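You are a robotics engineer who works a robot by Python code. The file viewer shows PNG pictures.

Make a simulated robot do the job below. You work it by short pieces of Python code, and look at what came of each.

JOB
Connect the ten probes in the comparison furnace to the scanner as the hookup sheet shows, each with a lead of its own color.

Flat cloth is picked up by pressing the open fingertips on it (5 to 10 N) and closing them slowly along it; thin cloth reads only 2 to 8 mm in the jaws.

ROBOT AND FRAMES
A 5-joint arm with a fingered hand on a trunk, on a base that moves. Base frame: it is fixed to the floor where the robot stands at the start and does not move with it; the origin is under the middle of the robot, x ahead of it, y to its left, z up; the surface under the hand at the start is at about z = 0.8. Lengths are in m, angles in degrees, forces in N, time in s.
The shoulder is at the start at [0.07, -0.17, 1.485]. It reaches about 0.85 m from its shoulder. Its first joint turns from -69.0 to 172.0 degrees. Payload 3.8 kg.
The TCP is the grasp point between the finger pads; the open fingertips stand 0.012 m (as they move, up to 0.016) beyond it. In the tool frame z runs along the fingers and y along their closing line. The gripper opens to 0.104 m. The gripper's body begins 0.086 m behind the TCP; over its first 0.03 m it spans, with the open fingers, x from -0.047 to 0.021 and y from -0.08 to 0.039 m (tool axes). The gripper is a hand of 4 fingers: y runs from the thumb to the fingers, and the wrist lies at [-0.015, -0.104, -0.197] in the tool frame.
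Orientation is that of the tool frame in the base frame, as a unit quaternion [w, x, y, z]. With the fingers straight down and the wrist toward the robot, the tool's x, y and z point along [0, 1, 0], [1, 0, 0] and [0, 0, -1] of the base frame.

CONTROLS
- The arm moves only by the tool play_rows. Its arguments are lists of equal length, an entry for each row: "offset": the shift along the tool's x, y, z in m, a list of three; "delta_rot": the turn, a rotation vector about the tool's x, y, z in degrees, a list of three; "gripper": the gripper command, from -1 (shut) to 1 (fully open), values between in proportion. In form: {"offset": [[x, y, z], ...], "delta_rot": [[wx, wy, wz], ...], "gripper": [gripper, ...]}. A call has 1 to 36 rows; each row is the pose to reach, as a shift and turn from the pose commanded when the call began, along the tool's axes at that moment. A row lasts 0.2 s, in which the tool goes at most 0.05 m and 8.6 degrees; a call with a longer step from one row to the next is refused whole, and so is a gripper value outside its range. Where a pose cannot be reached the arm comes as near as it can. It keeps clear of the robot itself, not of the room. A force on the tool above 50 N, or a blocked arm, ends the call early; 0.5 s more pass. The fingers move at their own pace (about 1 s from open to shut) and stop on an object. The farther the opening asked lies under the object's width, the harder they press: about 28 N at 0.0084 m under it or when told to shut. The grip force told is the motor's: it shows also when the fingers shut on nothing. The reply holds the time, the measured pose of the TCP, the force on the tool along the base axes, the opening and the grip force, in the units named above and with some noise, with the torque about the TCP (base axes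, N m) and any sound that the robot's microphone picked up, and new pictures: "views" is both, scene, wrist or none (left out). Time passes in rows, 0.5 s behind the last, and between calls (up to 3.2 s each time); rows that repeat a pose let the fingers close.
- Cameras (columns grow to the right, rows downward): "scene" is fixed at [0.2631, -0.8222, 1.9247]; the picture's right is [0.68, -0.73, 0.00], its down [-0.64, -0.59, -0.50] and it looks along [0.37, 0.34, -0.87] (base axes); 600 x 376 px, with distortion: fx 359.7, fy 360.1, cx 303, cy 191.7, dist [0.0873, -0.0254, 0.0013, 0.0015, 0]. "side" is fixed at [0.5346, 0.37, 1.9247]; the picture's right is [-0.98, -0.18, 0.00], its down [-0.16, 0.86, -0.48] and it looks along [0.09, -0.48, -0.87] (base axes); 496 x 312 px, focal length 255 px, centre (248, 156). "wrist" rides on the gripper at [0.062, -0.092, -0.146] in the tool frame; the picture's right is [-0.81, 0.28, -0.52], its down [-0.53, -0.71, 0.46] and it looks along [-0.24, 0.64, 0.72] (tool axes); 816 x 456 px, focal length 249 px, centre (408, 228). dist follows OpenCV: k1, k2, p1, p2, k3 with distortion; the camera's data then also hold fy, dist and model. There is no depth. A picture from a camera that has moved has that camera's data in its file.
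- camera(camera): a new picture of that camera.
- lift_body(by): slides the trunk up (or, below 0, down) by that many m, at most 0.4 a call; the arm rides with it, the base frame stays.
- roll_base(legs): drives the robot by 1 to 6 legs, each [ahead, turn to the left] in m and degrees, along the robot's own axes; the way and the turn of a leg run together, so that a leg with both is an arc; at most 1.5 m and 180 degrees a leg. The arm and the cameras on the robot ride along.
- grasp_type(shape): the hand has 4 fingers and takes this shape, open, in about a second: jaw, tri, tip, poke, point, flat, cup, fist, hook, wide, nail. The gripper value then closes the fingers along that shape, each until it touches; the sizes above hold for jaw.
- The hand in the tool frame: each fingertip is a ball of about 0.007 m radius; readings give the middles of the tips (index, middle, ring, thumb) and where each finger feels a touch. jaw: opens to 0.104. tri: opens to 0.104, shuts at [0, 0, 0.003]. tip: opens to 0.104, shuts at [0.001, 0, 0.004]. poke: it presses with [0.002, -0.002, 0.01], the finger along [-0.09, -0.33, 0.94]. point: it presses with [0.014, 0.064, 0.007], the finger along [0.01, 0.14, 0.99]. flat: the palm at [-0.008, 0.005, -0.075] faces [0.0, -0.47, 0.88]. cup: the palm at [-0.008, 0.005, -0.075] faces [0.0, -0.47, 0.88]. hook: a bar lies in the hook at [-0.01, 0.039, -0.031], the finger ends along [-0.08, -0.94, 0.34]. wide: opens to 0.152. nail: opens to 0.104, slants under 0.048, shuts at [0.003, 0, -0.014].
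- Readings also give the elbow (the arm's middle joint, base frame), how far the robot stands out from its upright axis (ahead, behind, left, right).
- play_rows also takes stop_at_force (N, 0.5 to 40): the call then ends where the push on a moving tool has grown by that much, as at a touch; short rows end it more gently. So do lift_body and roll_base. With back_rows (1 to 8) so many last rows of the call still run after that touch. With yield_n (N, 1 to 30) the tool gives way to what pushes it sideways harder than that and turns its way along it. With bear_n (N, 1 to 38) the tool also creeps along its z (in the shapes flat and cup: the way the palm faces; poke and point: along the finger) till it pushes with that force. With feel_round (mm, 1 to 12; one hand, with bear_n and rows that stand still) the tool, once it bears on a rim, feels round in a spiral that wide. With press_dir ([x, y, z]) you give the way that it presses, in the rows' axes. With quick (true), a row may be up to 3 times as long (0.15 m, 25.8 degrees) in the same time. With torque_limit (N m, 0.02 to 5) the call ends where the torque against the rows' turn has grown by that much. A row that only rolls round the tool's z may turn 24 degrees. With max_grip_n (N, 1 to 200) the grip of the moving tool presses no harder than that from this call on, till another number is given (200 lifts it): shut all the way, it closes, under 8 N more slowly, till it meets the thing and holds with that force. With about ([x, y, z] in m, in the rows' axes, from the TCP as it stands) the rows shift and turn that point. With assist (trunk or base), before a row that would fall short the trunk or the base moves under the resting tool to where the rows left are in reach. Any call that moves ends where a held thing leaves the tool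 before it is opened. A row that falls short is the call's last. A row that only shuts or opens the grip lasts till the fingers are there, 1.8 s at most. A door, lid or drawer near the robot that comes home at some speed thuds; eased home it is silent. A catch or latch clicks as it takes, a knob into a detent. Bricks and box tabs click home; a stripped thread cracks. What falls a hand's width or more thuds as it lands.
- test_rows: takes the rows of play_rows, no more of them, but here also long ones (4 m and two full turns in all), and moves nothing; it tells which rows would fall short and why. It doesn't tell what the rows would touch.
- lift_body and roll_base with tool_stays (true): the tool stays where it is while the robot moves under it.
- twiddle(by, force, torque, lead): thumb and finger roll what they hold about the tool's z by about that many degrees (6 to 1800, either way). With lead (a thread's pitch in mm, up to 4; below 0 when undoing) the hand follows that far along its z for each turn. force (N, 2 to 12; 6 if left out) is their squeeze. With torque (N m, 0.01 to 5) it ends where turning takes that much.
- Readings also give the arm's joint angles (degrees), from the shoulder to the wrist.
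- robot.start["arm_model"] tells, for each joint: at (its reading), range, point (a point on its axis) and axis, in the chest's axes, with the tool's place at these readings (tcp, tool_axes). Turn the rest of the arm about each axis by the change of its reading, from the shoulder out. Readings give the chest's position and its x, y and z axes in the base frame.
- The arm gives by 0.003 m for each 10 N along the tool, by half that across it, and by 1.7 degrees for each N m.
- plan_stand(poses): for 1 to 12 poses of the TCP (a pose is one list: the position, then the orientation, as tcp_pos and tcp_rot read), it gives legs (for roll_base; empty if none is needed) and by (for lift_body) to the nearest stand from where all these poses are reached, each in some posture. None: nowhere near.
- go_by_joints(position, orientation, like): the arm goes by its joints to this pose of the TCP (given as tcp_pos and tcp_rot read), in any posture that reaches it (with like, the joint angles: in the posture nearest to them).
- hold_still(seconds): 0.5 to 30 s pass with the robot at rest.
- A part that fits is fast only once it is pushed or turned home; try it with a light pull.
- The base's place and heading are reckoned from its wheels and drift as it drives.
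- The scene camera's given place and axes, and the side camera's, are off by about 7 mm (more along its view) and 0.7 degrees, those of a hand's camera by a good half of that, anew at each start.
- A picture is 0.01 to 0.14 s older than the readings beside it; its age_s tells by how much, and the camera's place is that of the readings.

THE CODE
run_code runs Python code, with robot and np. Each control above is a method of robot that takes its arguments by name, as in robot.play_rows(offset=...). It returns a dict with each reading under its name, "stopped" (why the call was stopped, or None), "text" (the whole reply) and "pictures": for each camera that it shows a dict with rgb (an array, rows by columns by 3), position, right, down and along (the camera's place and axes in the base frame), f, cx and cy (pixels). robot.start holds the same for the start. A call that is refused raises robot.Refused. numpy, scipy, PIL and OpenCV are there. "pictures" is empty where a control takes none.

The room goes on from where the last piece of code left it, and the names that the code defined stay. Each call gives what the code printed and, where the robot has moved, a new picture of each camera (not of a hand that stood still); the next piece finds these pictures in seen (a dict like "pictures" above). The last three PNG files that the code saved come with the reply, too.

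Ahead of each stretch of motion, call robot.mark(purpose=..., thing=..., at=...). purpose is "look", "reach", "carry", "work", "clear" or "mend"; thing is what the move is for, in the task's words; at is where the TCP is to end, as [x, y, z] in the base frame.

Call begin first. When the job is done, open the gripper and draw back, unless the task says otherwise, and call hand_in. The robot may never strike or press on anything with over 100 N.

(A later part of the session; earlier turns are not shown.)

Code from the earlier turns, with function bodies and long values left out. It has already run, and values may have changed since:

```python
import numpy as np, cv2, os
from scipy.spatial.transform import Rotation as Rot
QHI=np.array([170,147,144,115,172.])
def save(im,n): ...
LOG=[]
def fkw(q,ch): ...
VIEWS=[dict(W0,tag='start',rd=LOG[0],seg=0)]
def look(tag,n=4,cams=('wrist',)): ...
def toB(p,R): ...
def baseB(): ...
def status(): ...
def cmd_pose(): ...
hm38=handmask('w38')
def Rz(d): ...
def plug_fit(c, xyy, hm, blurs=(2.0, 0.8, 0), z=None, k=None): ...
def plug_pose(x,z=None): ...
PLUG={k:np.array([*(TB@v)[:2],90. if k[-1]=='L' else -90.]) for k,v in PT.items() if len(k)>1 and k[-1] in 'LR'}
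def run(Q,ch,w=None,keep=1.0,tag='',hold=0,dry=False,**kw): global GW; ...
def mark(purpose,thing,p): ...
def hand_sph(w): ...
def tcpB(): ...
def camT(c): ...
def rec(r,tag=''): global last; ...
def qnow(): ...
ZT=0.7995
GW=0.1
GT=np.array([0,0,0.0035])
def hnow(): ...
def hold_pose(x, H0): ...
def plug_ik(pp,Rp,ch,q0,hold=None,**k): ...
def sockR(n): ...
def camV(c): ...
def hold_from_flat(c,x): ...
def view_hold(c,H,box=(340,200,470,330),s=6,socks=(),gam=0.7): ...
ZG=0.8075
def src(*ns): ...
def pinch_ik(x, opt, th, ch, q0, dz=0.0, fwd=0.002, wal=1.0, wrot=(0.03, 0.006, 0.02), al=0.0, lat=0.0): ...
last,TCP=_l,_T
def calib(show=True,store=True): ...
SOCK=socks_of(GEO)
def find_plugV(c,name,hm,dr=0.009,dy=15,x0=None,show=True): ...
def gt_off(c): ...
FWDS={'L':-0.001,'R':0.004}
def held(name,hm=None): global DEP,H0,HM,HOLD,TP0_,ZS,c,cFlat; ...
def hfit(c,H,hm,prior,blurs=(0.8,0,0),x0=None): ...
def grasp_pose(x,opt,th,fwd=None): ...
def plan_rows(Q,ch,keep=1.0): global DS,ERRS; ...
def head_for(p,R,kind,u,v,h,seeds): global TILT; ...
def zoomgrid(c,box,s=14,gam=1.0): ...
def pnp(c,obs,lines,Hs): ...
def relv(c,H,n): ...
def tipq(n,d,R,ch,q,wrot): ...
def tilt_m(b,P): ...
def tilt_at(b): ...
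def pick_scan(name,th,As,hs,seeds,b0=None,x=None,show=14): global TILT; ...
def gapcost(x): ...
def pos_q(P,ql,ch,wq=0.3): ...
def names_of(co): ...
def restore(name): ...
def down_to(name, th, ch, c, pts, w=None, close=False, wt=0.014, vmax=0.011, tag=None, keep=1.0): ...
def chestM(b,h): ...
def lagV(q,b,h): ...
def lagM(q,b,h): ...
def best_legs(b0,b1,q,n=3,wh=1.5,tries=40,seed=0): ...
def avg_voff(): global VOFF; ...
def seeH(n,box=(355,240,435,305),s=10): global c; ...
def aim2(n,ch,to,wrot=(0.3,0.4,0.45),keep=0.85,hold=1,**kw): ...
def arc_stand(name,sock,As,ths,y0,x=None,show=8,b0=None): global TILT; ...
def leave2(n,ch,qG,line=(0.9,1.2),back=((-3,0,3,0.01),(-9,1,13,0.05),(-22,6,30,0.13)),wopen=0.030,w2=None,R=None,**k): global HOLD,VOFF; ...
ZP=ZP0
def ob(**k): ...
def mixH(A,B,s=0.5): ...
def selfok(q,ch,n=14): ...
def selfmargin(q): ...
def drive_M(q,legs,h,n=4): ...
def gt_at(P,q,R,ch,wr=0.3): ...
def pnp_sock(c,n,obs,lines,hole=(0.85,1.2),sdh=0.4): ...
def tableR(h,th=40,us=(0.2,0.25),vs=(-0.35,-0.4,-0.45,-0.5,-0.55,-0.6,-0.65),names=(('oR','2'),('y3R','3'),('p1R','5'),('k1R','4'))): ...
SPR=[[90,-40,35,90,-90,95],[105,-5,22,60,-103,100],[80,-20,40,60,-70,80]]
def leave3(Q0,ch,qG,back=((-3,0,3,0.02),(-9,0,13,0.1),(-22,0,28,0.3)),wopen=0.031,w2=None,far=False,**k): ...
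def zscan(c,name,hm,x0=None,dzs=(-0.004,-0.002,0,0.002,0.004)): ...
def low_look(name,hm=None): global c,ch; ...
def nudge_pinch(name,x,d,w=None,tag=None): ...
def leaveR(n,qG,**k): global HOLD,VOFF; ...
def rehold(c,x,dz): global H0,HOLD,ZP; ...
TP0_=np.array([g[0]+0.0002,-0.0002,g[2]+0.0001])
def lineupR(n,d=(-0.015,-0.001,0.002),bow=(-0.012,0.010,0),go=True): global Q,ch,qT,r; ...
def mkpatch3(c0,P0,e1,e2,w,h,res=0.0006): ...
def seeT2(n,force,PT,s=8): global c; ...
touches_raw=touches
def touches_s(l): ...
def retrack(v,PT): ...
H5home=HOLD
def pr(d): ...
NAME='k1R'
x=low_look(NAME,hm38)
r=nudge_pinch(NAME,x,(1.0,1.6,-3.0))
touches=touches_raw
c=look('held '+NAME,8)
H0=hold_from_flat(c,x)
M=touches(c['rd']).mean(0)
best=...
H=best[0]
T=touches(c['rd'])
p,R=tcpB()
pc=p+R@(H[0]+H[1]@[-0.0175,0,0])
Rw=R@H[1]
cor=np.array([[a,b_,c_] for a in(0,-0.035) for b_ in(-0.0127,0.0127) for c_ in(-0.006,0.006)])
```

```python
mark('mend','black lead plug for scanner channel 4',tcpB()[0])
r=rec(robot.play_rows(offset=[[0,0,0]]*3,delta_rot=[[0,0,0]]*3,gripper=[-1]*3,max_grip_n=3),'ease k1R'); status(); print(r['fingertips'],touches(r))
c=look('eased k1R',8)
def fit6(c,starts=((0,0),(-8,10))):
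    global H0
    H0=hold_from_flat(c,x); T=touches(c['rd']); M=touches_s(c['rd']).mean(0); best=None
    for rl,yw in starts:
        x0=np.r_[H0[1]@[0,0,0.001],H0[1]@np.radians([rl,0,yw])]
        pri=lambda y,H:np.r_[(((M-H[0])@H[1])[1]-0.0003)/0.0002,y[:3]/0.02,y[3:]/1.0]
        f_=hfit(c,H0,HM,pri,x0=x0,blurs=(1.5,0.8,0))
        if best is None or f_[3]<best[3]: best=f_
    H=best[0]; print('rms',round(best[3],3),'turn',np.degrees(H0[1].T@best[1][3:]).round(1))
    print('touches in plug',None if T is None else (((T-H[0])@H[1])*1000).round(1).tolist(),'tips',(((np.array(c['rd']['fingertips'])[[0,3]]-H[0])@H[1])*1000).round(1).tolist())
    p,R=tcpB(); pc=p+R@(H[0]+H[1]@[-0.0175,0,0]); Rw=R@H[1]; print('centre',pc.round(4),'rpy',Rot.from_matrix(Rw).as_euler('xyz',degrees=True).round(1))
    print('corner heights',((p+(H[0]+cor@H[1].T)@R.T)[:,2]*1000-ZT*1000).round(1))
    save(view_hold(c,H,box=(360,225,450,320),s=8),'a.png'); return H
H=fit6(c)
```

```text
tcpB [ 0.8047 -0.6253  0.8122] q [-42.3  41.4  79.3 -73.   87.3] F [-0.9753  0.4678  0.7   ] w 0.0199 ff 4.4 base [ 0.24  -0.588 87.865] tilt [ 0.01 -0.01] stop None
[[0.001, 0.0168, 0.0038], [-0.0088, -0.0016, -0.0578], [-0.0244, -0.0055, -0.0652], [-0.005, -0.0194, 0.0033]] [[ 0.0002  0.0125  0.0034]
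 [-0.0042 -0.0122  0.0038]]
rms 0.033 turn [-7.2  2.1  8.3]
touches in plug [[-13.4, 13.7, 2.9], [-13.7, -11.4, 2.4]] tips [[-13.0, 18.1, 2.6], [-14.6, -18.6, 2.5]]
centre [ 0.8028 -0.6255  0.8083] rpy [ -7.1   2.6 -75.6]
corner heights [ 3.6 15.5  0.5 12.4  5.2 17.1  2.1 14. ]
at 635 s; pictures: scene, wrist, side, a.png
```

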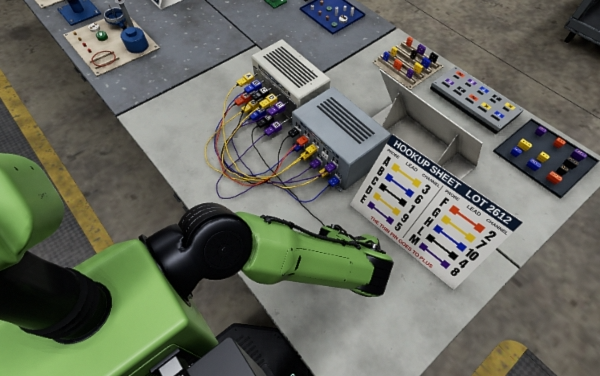

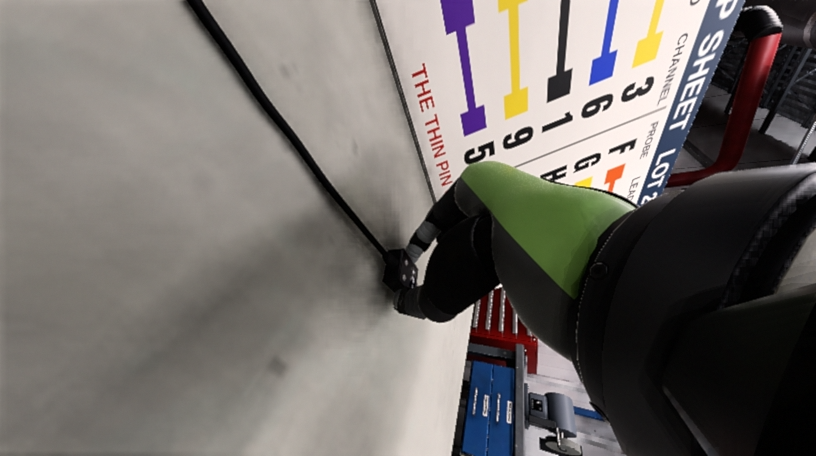

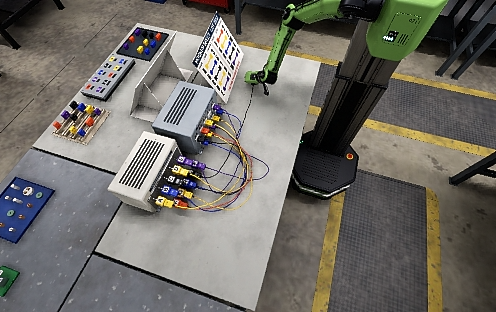

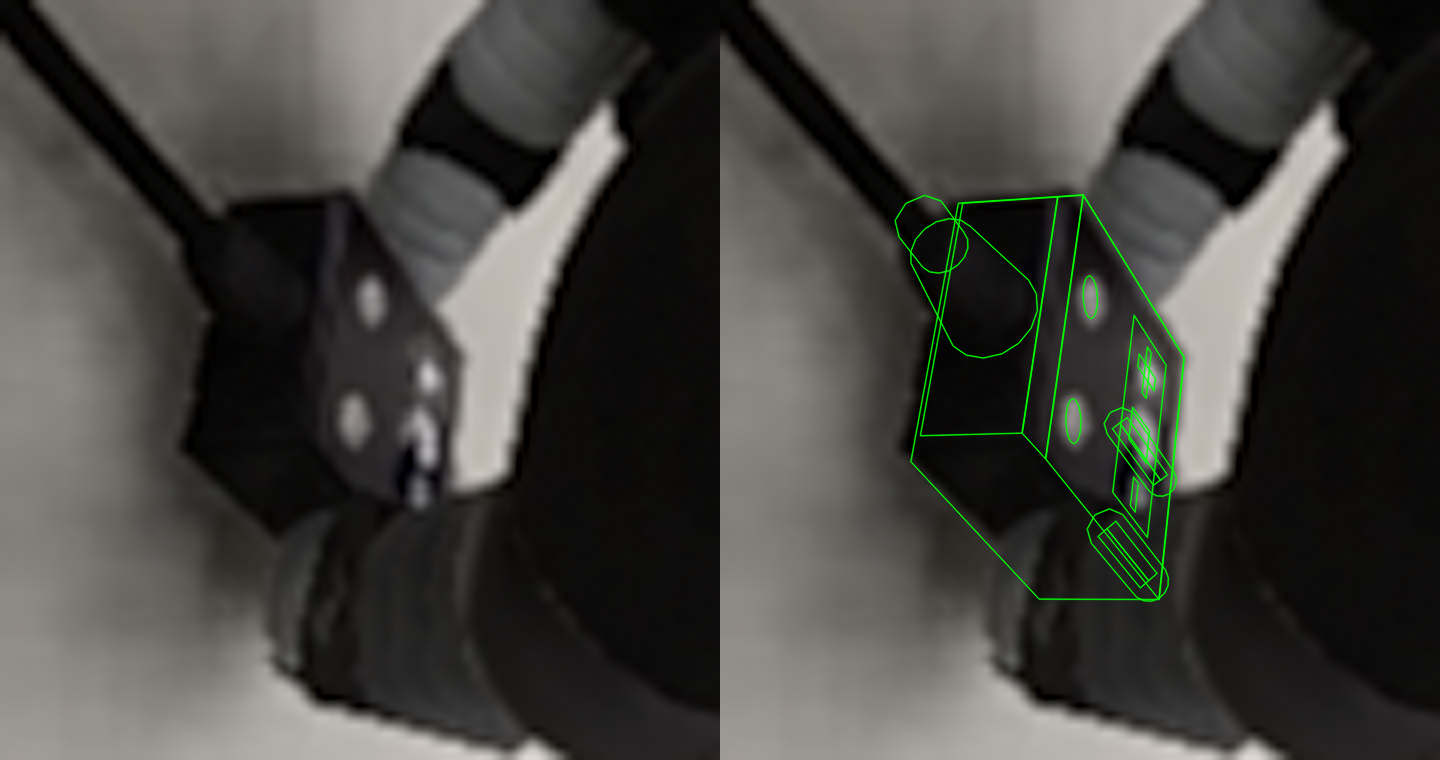

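```python
ch=calib(); b=baseB(); h=hnow()
for yaw in(-84,-81,-78,-76):
    xx=np.array([0.8028,-0.6255,yaw])
    for th in(30,34,38,40):
        q,e,rv=pinch_ik(xx,'R',th,ch,qnow(),wrot=(0.03,0.03,0.03))
        p,R=fkw(q,ch)[2:]; pp,Rp=plug_pose(xx); Hh=(R.T@(pp-p),R.T@Rp); Hn=hold_pose(np.r_[0,0,0,Hh[1]@np.radians([-0.5,-1.5,-2])],Hh)
        qi,ei,rvi=plug_ik(SOCK['4']-[0.0145,0,0],sockR('4'),ch,np.array([-25,57,75,-18,23.]),Hn,wrot=(0.012,0.025,0.025))
        cP_=head_for(*grasp_pose(xx,'R',th),'pick',b[0],b[1],h,SPR)
        print(yaw,th,'q',q.round(),'resid',rv.round(1),'| ins here resid',rvi.round(1),'| exact pick heading',cP_['b'][2].round(1))
```

```text
calib dp [-1.  -0.1  1.1] dr [ 0.  -0.  -0.1] err 1.4 bias [ 0.5  0.  -1.   0.8 -0.5]
-84 30 q [-48.  43.  82. -63.  97.] resid [ 0.1 -0.   0. ] | ins here resid [ 7.2 -1.2 -0.2] | exact pick heading 88.0
-84 34 q [-46.  42.  80. -67.  93.] resid [-0.1  0.  -0.1] | ins here resid [ 4.4 -0.8 -0.1] | exact pick heading 88.7
-84 38 q [-43.  41.  79. -71.  88.] resid [-0.6  0.1 -0.4] | ins here resid [ 1.9 -0.4 -0. ] | exact pick heading 90.0
-84 40 q [-41.  41.  78. -72.  86.] resid [-1.   0.3 -0.6] | ins here resid [ 0.7 -0.1 -0. ] | exact pick heading 90.9
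-81 30 q [-49.  44.  82. -62.  96.] resid [-1.2  0.  -0.7] | ins here resid [ 8.2 -1.4 -0.2] | exact pick heading 97.2
-81 34 q [-47.  43.  81. -65.  91.] resid [-1.4  0.2 -0.8] | ins here resid [ 5.5 -1.  -0.1] | exact pick heading 94.7
-81 38 q [-44.  42.  79. -69.  87.] resid [-1.9  0.4 -1.1] | ins here resid [ 3.1 -0.6 -0. ] | exact pick heading 95.0
-81 40 q [-43.  41.  78. -70.  85.] resid [-2.2  0.6 -1.3] | ins here resid [ 1.9 -0.4 -0. ] | exact pick heading 95.5
Traceback (most recent call last):
  File "code587", line 9, in <module>
    print(yaw,th,'q',q.round(),'resid',rv.round(1),'| ins here resid',rvi.round(1),'| exact pick heading',cP_['b'][2].round(1))
                                                                                                          ~~~^^^^^
TypeError: 'NoneType' object is not subscriptable
at 635 s; pictures: scene, wrist, side
```

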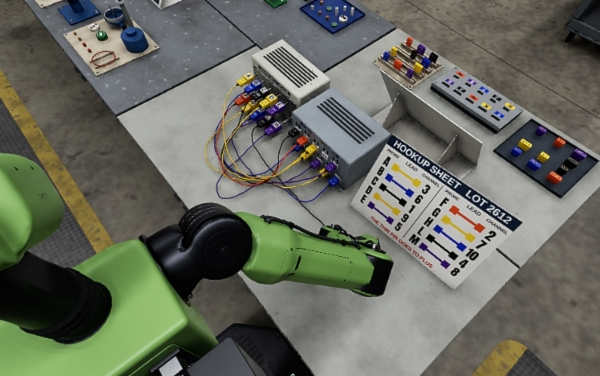

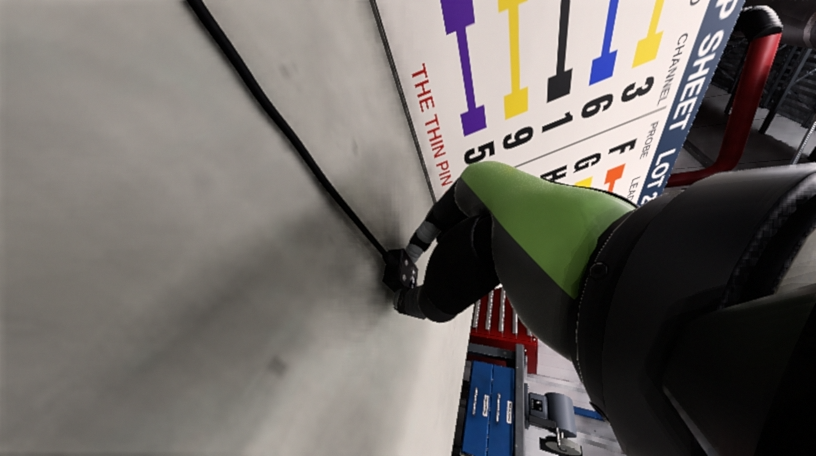

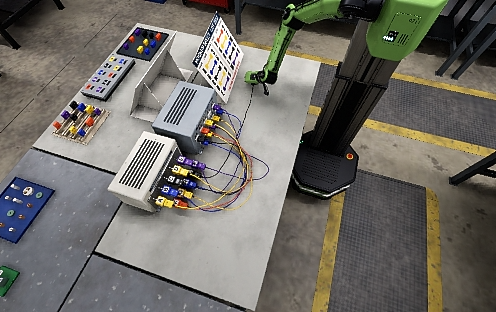

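```python
p,R=tcpB(); q=qnow(); G=p+R@GT; A=Rz(-81)
Rt=Rot.from_rotvec(A@np.radians([6.6,0,-11])).as_matrix()@R
q1=gt_at(G+[0,0,-0.0005],q,Rt,ch); p1,R1=fkw(q1,ch)[2:]
Rw=R1@H[1]; pc=p1+R1@(H[0]+H[1]@[-0.0175,0,0]); print(q.round(),q1.round(),QHI,'plug then',pc.round(4),Rot.from_matrix(Rw).as_euler('xyz',degrees=True).round(1))
x1=np.array([pc[0],pc[1],Rot.from_matrix(Rw).as_euler('xyz',degrees=True)[2]])
q2,e,rv=pinch_ik(x1,'R',39.5,ch,q,0.002,al=-0.001,wrot=(0.03,0.02,0.02)); print(q2.round(),rv.round(1),fkw(q2,ch)[2].round(4))
ftO=np.array([[-0.0003,0.0225,0.002],[-0.0004,-0.0242,0.0031]])
print('open tips heights at q1',((p1+ftO@R1.T)[:,2]*1000-ZT*1000).round(1))
Q=[q+(q1-q)*s for s in(0.3,0.7,1,1,1)]+[q1+(q2-q1)*s for s in(0.3,0.7,1,1)]; W=[0,0,0,0,0.032,0.032,0.032,0.032,0.032]
run(Q,ch,w=W,dry=True); print(ERRS,DS)
```

```text
[-42.  41.  78. -72.  87.] [-38.  40.  75. -78.  94.] [170. 147. 144. 115. 172.] plug then [ 0.8033 -0.6251  0.8077] [ -0.8   2.8 -85.2]
[-41.  41.  78. -73.  87.] [-0.2  0.1 -0.2] [ 0.8034 -0.6259  0.8122]
open tips heights at q1 [13.   7.6]
dry ok 9 (np.float64(0.0007960735859810462), np.float64(4.677781160562655))
[1, 1, 1, 1, 1, 1, 1, 1, 1] [np.float64(0.6), np.float64(0.6), np.float64(0.7), np.float64(0.7), np.float64(0.7), np.float64(0.6), np.float64(0.6), np.float64(0.6), np.float64(0.6)]
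at 635 s; pictures: scene, wrist, side
```

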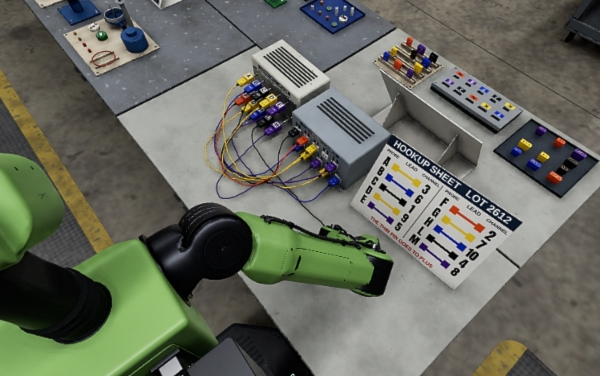

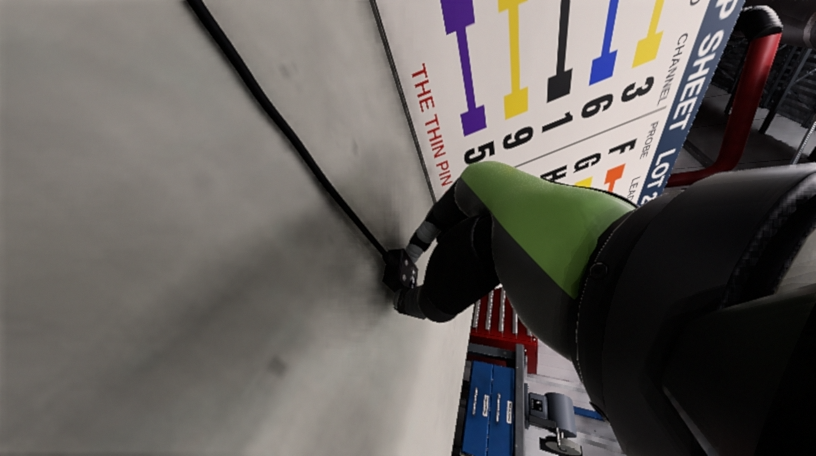

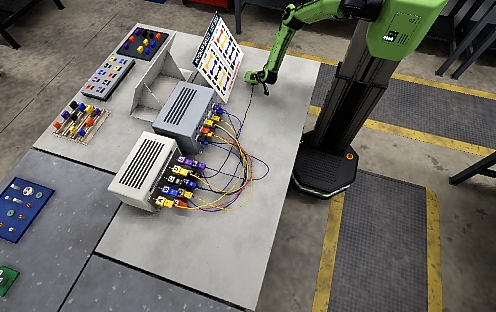

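```python
mark('mend','black lead plug for scanner channel 4',fkw(q2,ch)[2])
r=run(Q,ch,w=W,tag='square k1R'); print(r['fingertips'])
PLUG[NAME]=x1; x=low_look(NAME,hm38); print('cmd z',toB(*cmd_pose())[0].round(4))
p,R=tcpB(); pp,Rp=plug_pose(x); print('tips in plug',(((p+gt_off(c)+np.array(last['fingertips'])[[0,3]]@R.T-pp)@Rp)*1000).round(1).tolist(), 'hand resid',(Rp.T@Rot.from_matrix(R@grasp_pose(x,'R',39.5)[1].T).as_rotvec(degrees=True)).round(1))
```

```text
[square k1R] 9 rows; miss mm [-1.5  0.7 -0.5] deg [0.23 0.06 0.01]
tcpB [ 0.8018 -0.6252  0.8117] q [-41.9  41.2  79.1 -73.8  87.6] F [-0.2541  0.368   0.    ] w 0.0305 ff 0.0 base [ 0.24  -0.588 87.865] tilt [ 0.02 -0.  ] stop None
[[0.0001, 0.023, 0.0041], [-0.0082, -0.0042, -0.0484], [-0.0258, -0.0067, -0.0569], [-0.0003, -0.0245, 0.0034]]
too few sockets []
k1R [  0.8037  -0.6266 -89.3377] sd [0.07 0.09 0.33] rms 0.04 seen 0.77 moved [ 0.4 -1.4 -4.1]
calib dp [ 0.2 -0.3  1. ] dr [-0.2 -0.1 -0.1] err 0.3 bias [ 0.2 -0.  -0.6  0.8 -0.2]
GT in plug [-16.6  -1.7   3.5] want (-13.5, 0, np.float64(2.0))
cmd z [ 0.8018 -0.6255  0.8118]
tips in plug [[-17.9, 21.2, 2.9], [-14.8, -26.2, 3.9]] hand resid [-0.2  0.3  3.9]
at 639 s; pictures: scene, wrist, side, a.png
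```

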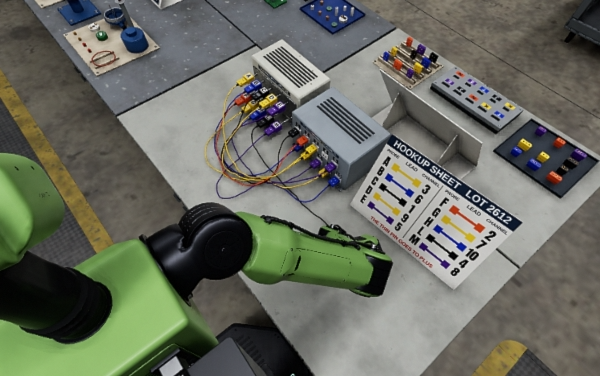

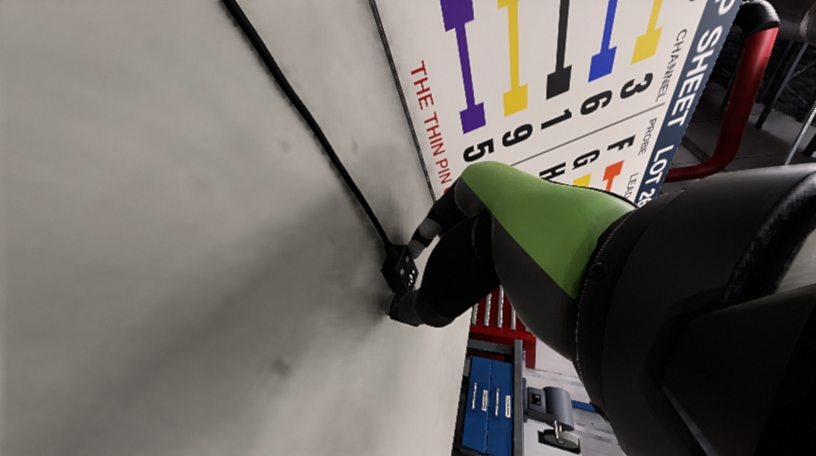

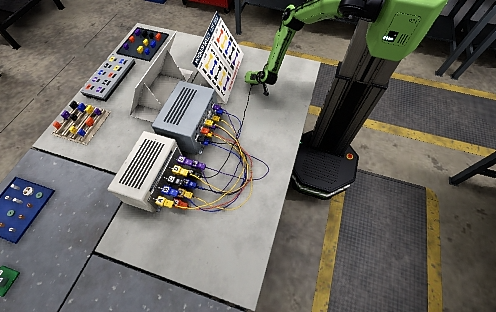

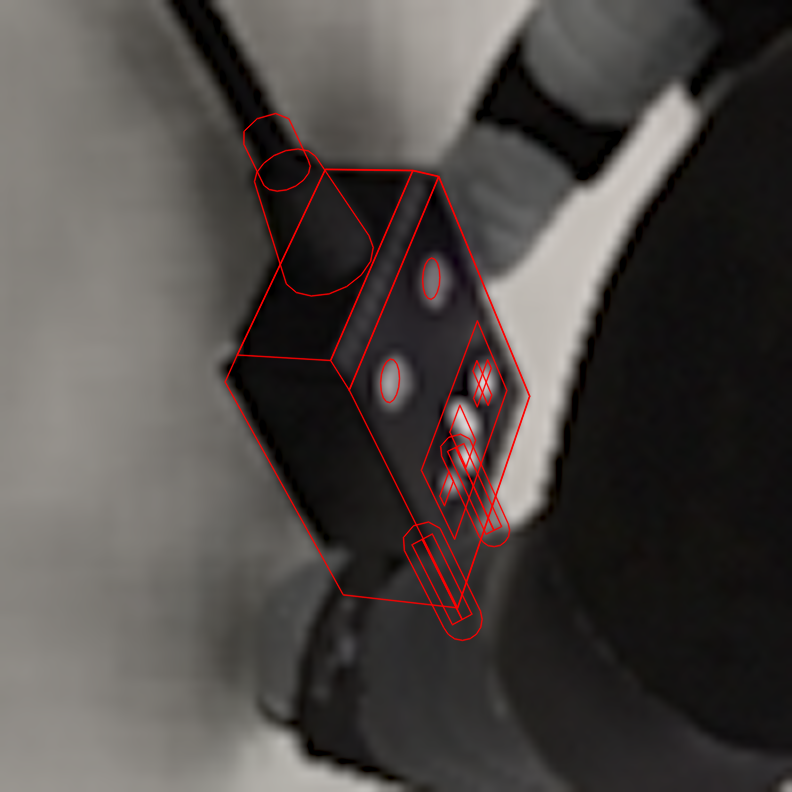

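```python
for hm_ in (hm38,HM,HM*hm38):
    xx=plug_fit(camV(c),x+[0,0,3],hm_,blurs=(0.8,0)); print(xx[0].round(4),round(xx[2],3),round(xx[3],2))
H=fit6(c,starts=((0,0),(0,3)))
vprev=[v for v in VIEWS if v['tag']=='low k1R'][0]
for hm_ in (hm38,HM*hm38):
    xx=plug_fit(camV(vprev),np.array([0.8025,-0.6248,-84]),hm_,blurs=(0.8,0)); print('first',xx[0].round(4),round(xx[2],3),round(xx[3],2))
im=np.hstack([cv2.resize(np.clip((v['rgb'][230:310,365:435].astype(float)/255)**0.55*255,0,255).astype(np.uint8),None,fx=10,fy=10,interpolation=cv2.INTER_CUBIC) for v in(vprev,c)]); save(im,'b.png')
```

```text
[  0.8037  -0.6267 -90.0986] 0.041 0.77
[  0.8037  -0.6267 -89.3351] 0.04 0.7
[  0.8036  -0.6268 -89.662 ] 0.04 0.65
rms 0.04 turn [-0.6  2.3  0.5]
touches in plug None tips [[-14.7, 23.4, 1.6], [-11.9, -24.0, 2.1]]
centre [ 0.8015 -0.6235  0.8072] rpy [ -0.6   2.3 -88.9]
corner heights [ 1.2 13.1  0.9 12.9  2.5 14.5  2.3 14.2]
first [  0.8025  -0.6249 -83.8632] 0.039 0.84
first [  0.8024  -0.6249 -84.828 ] 0.039 0.72
at 639 s; pictures: a.png, b.png
```

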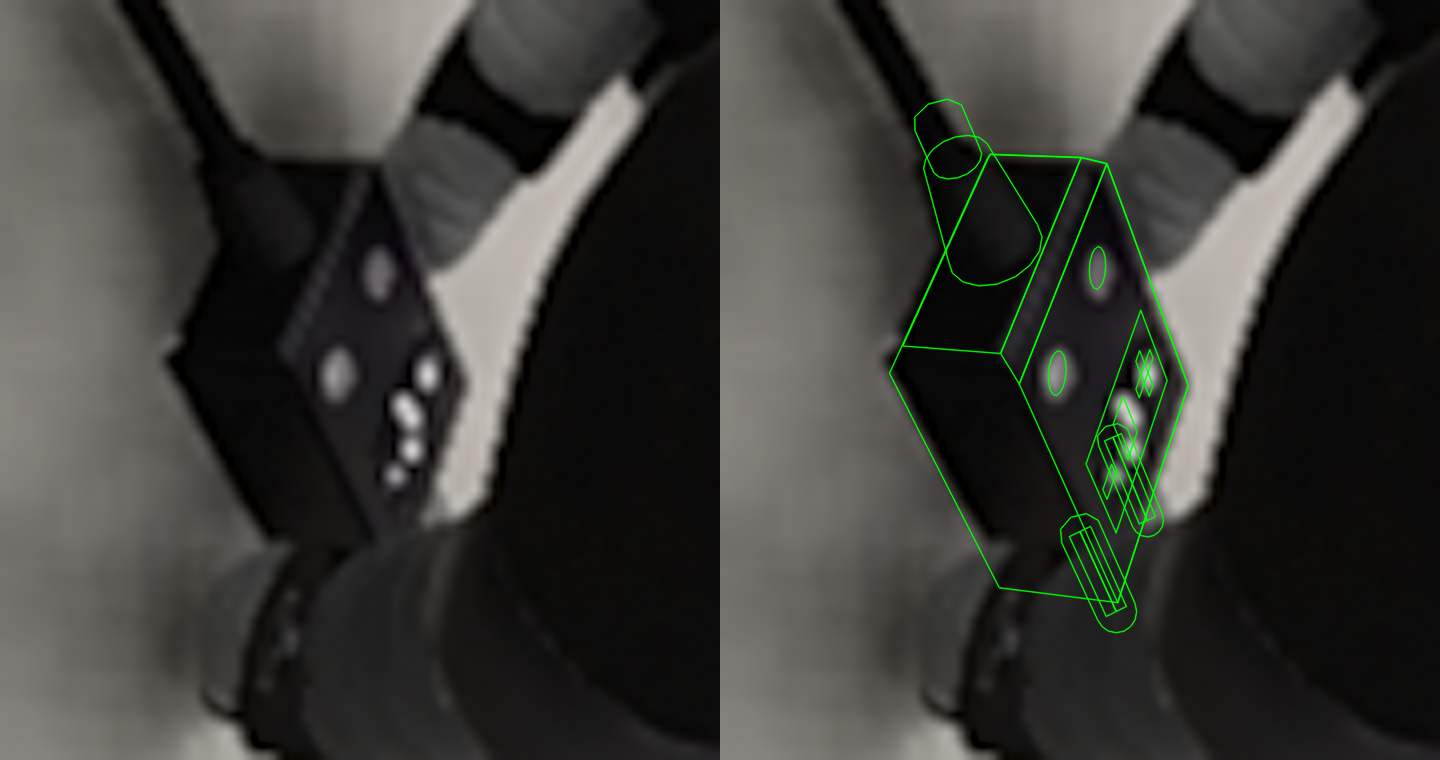

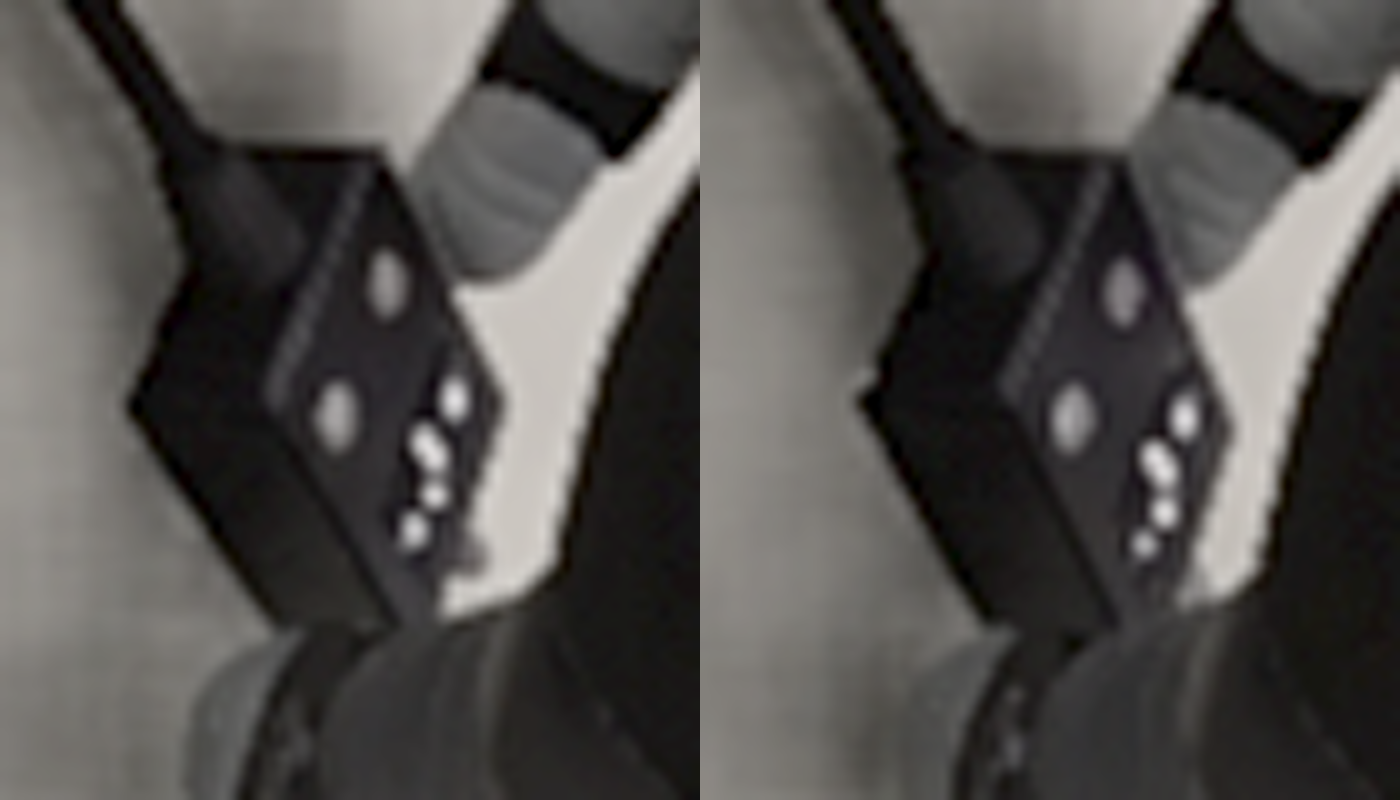

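```python
ch=calib(); p,R=tcpB(); q=qnow(); G=p+R@GT; A=Rz(x[2])
Rt=Rot.from_rotvec(A@np.radians([1.6,0,-2.8])).as_matrix()@R
q1=gt_at(G+A@[0.0018,0.0012,-0.0007],q,Rt,ch); p1,R1=fkw(q1,ch)[2:]; print(q1.round(),(A.T@Rot.from_matrix(R1@R.T).as_rotvec(degrees=True)).round(1))
mark('reach','black lead plug for scanner channel 4',p1)
r=run([q+(q1-q)*0.6,q1,q1,q1],ch,w=[GW,GW,GW,0.0],tag='pinch k1R',max_grip_n=6); print(r['fingertips'])
c=look('held k1R',8); H=fit6(c,starts=((0,0),(0,3)))
```

```text
calib dp [ 0.2 -0.3  1. ] dr [-0.2 -0.1 -0.1] err 0.3 bias [ 0.2 -0.  -0.6  0.8 -0.2]
[-40.  41.  77. -75.  89.] [ 1.5  0.1 -2.5]
[pinch k1R] 4 rows; miss mm [ 0.1 -0.9 -1.8] deg [-0.25  0.1  -0.18]
tcpB [ 0.8032 -0.6279  0.8092] q [-40.4  40.6  77.6 -75.3  89. ] F [0.0429 0.4101 2.1   ] w 0.0181 ff 5.6 base [ 0.24  -0.588 87.865] tilt [0.01 0.01] stop None
['mean force: [0.03, 0.33, 2.87]', 'touch: [[-0.0003, 0.0124, 0.0049], -, -, [0.0, -0.0205, 0.0092]]']
[[-0.0003, 0.017, 0.005], [-0.0078, -0.0044, -0.0476], [-0.0258, -0.0067, -0.0569], [-0.0009, -0.0204, 0.0036]]
rms 0.045 turn [0.3 8.6 3.3]
touches in plug [[-11.9, 13.9, 0.6], [-10.0, -19.1, -3.1]] tips [[-11.6, 18.5, 0.6], [-13.5, -18.9, 1.3]]
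centre [ 0.8016 -0.6261  0.806 ] rpy [  0.5   8.5 -86. ]
corner heights [-2.1  9.7 -1.9 10.   3.1 14.9  3.3 15.2]
at 640 s; pictures: scene, wrist, side, a.png
```

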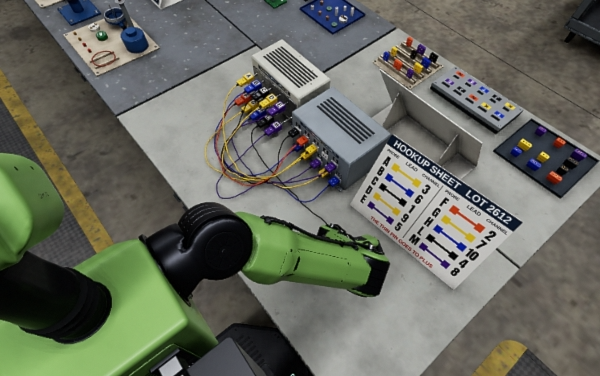

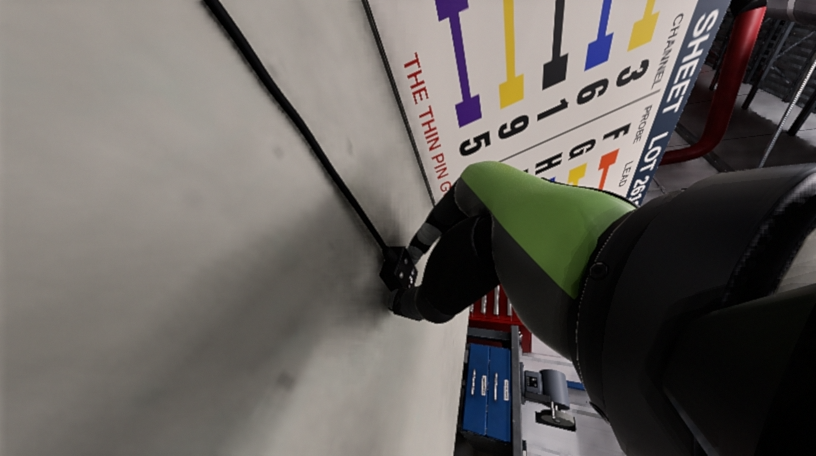

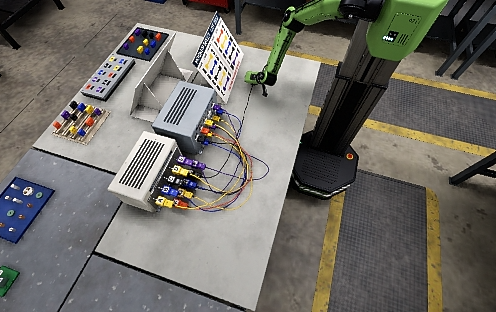

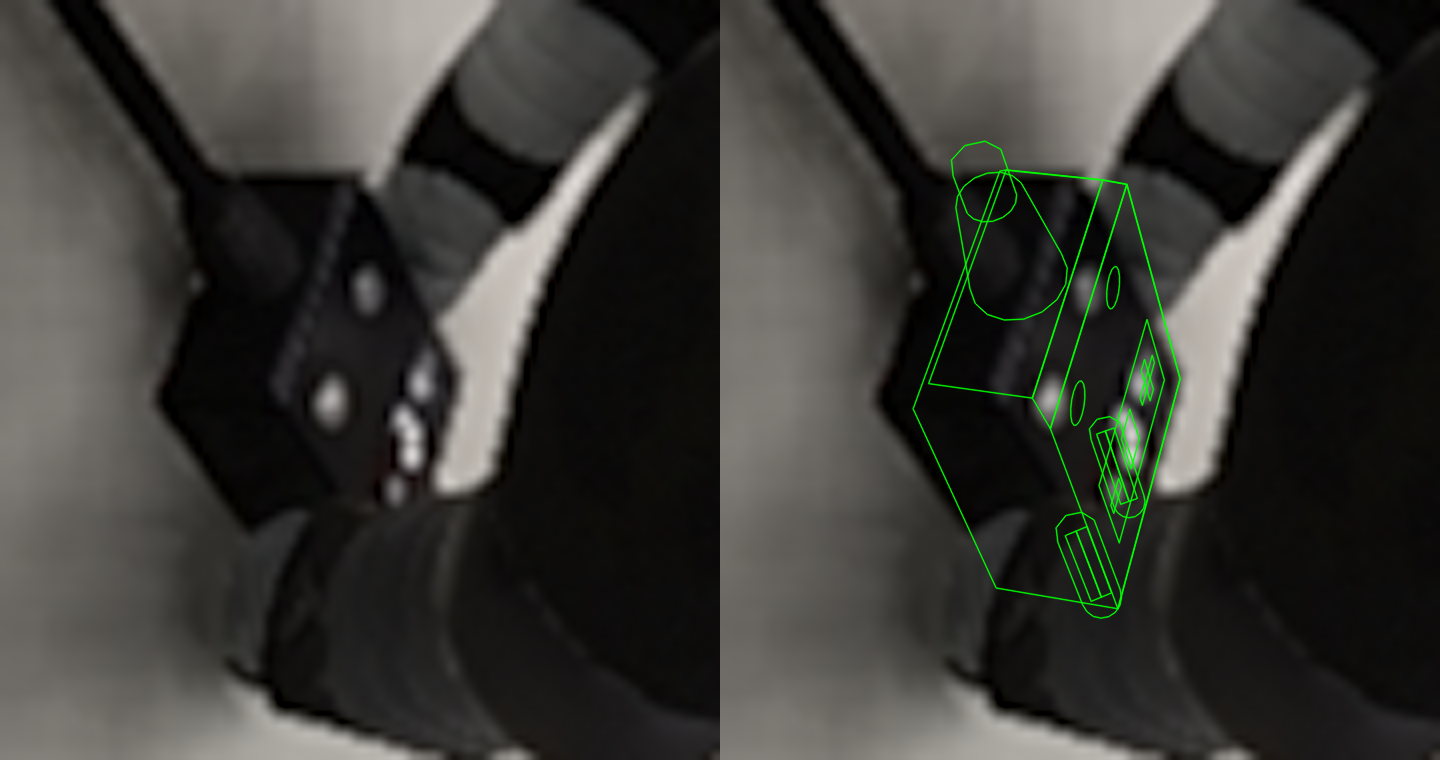

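```python
xx=find_plugV(c,NAME,HM,dr=0.003,dy=7.5,x0=x+[-0.001,0,2]); x=xx; PLUG[NAME]=x
Hf=hold_from_flat(c,x); ft=np.array(last['fingertips'])[[0,3]]; print('flat: tips in plug',(((ft-Hf[0])@Hf[1])*1000).round(1).tolist())
save(view_hold(c,Hf,box=(360,225,450,320),s=8),'b.png')
H=fit6(c,starts=((0,0),(0,2),(0,-2)))
```

```text
k1R [  0.8003  -0.625  -87.2696] sd [0.07 0.1  0.37] rms 0.038 seen 0.68 moved [-2.4  1.6  0.1]
flat: tips in plug [[-10.8, 19.8, 0.4], [-11.8, -17.6, 1.1]]
rms 0.037 turn [1.8 2.6 1. ]
touches in plug [[-11.9, 14.0, 1.2], [-10.4, -19.0, -1.9]] tips [[-11.7, 18.6, 1.1], [-13.4, -18.8, 2.9]]
centre [ 0.8015 -0.6261  0.8045] rpy [  1.9   2.6 -86.2]
corner heights [-2.2  9.8 -1.3 10.6 -0.6 11.4  0.2 12.2]
at 640 s; pictures: b.png, a.png
```

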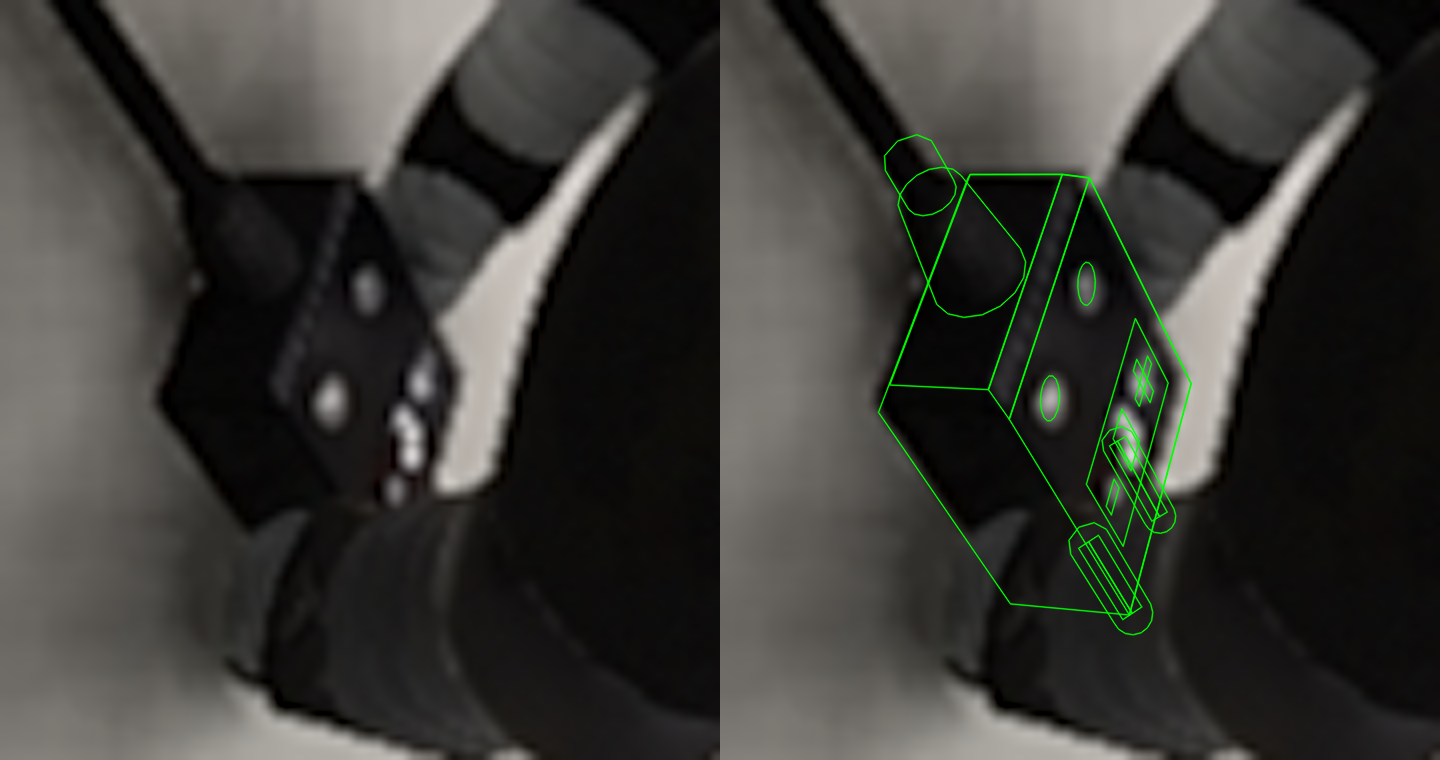

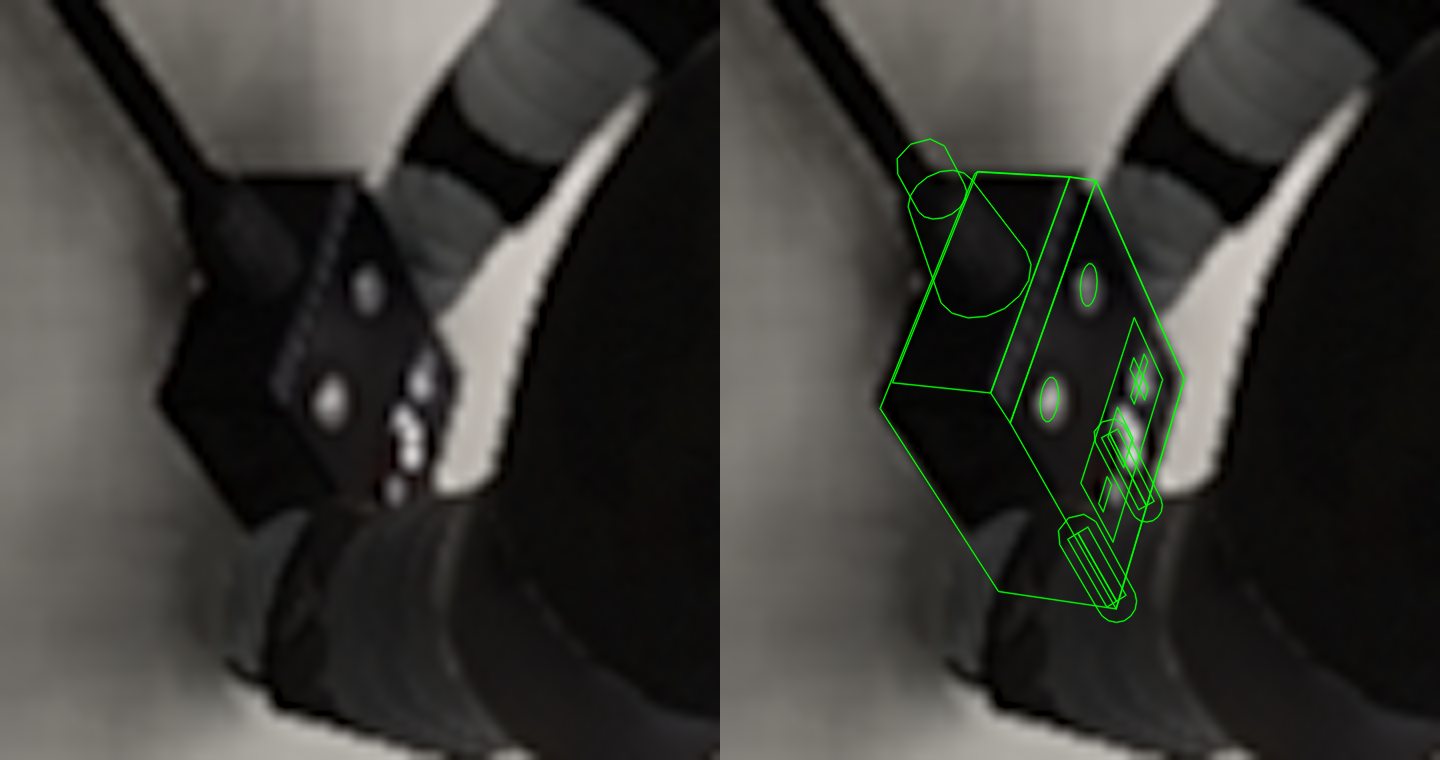

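```python
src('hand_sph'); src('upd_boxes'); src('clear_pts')
Hc=(H[0],Hf[1])
for nm,Hh in (('now',Hc),('ch5 home',H5home)):
    S=hand_sph(0.02); P=(S[:,:3]-Hh[0])@Hh[1]; o=np.argsort(-(P[:,0]+S[:,3]))[:8]
    print(nm); 
    for i in o: print('  ',i,(S[i]*1000).round(1),'in plug',(P[i]*1000).round(1),'front',round((P[i,0]+S[i,3])*1000,1))
print([b for b in BOXES if 'scanner' in str(b) or 'plug 5' in str(b) or 'plug 3' in str(b)])
```

```text
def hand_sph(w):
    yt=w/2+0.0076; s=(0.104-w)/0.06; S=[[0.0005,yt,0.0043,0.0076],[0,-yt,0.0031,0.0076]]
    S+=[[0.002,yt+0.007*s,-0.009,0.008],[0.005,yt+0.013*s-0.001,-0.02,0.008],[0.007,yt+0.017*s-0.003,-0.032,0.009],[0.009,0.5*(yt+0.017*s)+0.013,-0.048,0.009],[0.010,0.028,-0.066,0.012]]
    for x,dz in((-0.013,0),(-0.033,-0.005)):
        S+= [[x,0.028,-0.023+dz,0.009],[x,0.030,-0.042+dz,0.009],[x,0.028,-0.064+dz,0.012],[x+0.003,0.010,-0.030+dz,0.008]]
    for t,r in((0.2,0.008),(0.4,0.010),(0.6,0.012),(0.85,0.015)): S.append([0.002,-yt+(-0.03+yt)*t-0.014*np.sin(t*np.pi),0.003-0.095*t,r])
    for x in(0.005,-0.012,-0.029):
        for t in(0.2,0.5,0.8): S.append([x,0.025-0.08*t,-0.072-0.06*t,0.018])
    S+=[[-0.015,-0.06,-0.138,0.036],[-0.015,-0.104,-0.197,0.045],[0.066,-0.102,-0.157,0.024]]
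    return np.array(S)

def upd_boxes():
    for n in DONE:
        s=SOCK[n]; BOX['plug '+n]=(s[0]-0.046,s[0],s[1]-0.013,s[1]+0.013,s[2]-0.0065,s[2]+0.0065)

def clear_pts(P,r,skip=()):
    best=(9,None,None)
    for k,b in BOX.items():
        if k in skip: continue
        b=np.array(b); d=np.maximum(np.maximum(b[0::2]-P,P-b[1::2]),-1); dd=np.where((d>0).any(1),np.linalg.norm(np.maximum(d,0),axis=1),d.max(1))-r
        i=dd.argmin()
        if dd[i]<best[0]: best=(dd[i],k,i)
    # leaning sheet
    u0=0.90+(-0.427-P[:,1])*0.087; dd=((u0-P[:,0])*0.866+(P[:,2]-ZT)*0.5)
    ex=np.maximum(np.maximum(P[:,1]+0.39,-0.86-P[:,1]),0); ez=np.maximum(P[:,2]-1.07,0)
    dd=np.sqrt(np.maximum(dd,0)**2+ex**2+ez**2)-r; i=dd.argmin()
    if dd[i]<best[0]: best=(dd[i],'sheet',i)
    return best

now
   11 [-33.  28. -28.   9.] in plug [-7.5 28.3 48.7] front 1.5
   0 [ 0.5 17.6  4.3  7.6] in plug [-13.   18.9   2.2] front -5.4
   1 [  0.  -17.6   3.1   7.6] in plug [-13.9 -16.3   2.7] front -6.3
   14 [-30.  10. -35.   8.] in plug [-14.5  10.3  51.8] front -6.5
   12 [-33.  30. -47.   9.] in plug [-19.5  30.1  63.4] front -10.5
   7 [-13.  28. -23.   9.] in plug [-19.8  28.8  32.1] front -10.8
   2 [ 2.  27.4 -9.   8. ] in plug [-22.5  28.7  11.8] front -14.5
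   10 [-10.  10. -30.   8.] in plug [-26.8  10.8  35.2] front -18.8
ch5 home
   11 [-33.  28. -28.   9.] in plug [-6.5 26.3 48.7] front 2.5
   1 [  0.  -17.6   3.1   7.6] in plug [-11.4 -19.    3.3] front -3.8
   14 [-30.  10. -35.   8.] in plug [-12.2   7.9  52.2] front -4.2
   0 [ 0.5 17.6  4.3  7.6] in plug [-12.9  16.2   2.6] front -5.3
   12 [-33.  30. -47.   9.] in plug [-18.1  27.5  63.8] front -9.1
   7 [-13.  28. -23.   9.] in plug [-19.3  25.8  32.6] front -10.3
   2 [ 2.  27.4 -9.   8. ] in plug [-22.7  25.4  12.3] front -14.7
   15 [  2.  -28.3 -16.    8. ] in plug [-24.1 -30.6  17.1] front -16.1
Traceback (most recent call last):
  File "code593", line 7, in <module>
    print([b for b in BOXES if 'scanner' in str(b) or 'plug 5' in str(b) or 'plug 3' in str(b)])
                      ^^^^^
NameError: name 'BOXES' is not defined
at 640 s; pictures: none, as the robot has not moved
```

```python
p,R=tcpB(); q=qnow(); G=p+R@GT; ch=calib(store=False)
q1=gt_at(G+[0,0,0.0011],q,R,ch)
r=run([q1,q1,q1],ch,w=[0,0,0],tag='squeeze k1R',max_grip_n=200); print(r['fingertips'])
c=look('held k1R',8); xx=find_plugV(c,NAME,HM,dr=0.003,dy=7.5,x0=x); x=xx; PLUG[NAME]=x
Hf=hold_from_flat(c,x); ft=np.array(last['fingertips'])[[0,3]]; print('flat: tips in plug',(((ft-Hf[0])@Hf[1])*1000).round(1).tolist())
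save(view_hold(c,Hf,box=(360,225,450,320),s=8),'b.png')
H=fit6(c,starts=((0,0),(0,2),(0,-2)))
```

```text
calib dp [-0.6  0.5  3. ] dr [ 0.  -0.2  0.1] err 2.4 bias [ 0.8 -0.2 -1.6  1.2 -0.7]
[squeeze k1R] 3 rows; miss mm [ 0.6 -0.3  1. ] deg [ 0.19 -0.18 -0.05]
tcpB [ 0.8038 -0.6282  0.8114] q [-40.7  40.8  77.9 -75.4  89.2] F [ 0.1848  0.8342 -0.4   ] w 0.0199 ff 12.3 base [ 0.24  -0.588 87.865] tilt [ 0.03 -0.  ] stop None
['mean force: [0.17, 0.09, -0.25]', 'touch: [[0.0007, 0.0106, 0.0043], -, -, [-0.0012, -0.0141, 0.0029]]']
[[-0.0006, 0.0163, 0.0035], [-0.0082, -0.0034, -0.0573], [-0.0254, -0.0051, -0.0648], [-0.0009, -0.0186, 0.0032]]
k1R [  0.8042  -0.6279 -87.223 ] sd [0.09 0.09 0.36] rms 0.036 seen 0.71 moved [ 3.9 -2.9  0. ]
flat: tips in plug [[-14.3, 15.9, 3.9], [-14.8, -19.0, 3.5]]
rms 0.038 turn [ 2.4  2.2 -0.4]
touches in plug [[-13.2, 11.5, 1.2], [-12.9, -13.2, 3.9]] tips [[-12.7, 17.2, 2.5], [-13.0, -17.7, 3.5]]
centre [ 0.8029 -0.6262  0.8064] rpy [  2.4   2.2 -87.6]
corner heights [-0.3 11.7  0.8 12.7  1.  13.   2.1 14.1]
at 641 s; pictures: scene, wrist, side, b.png, a.png
```

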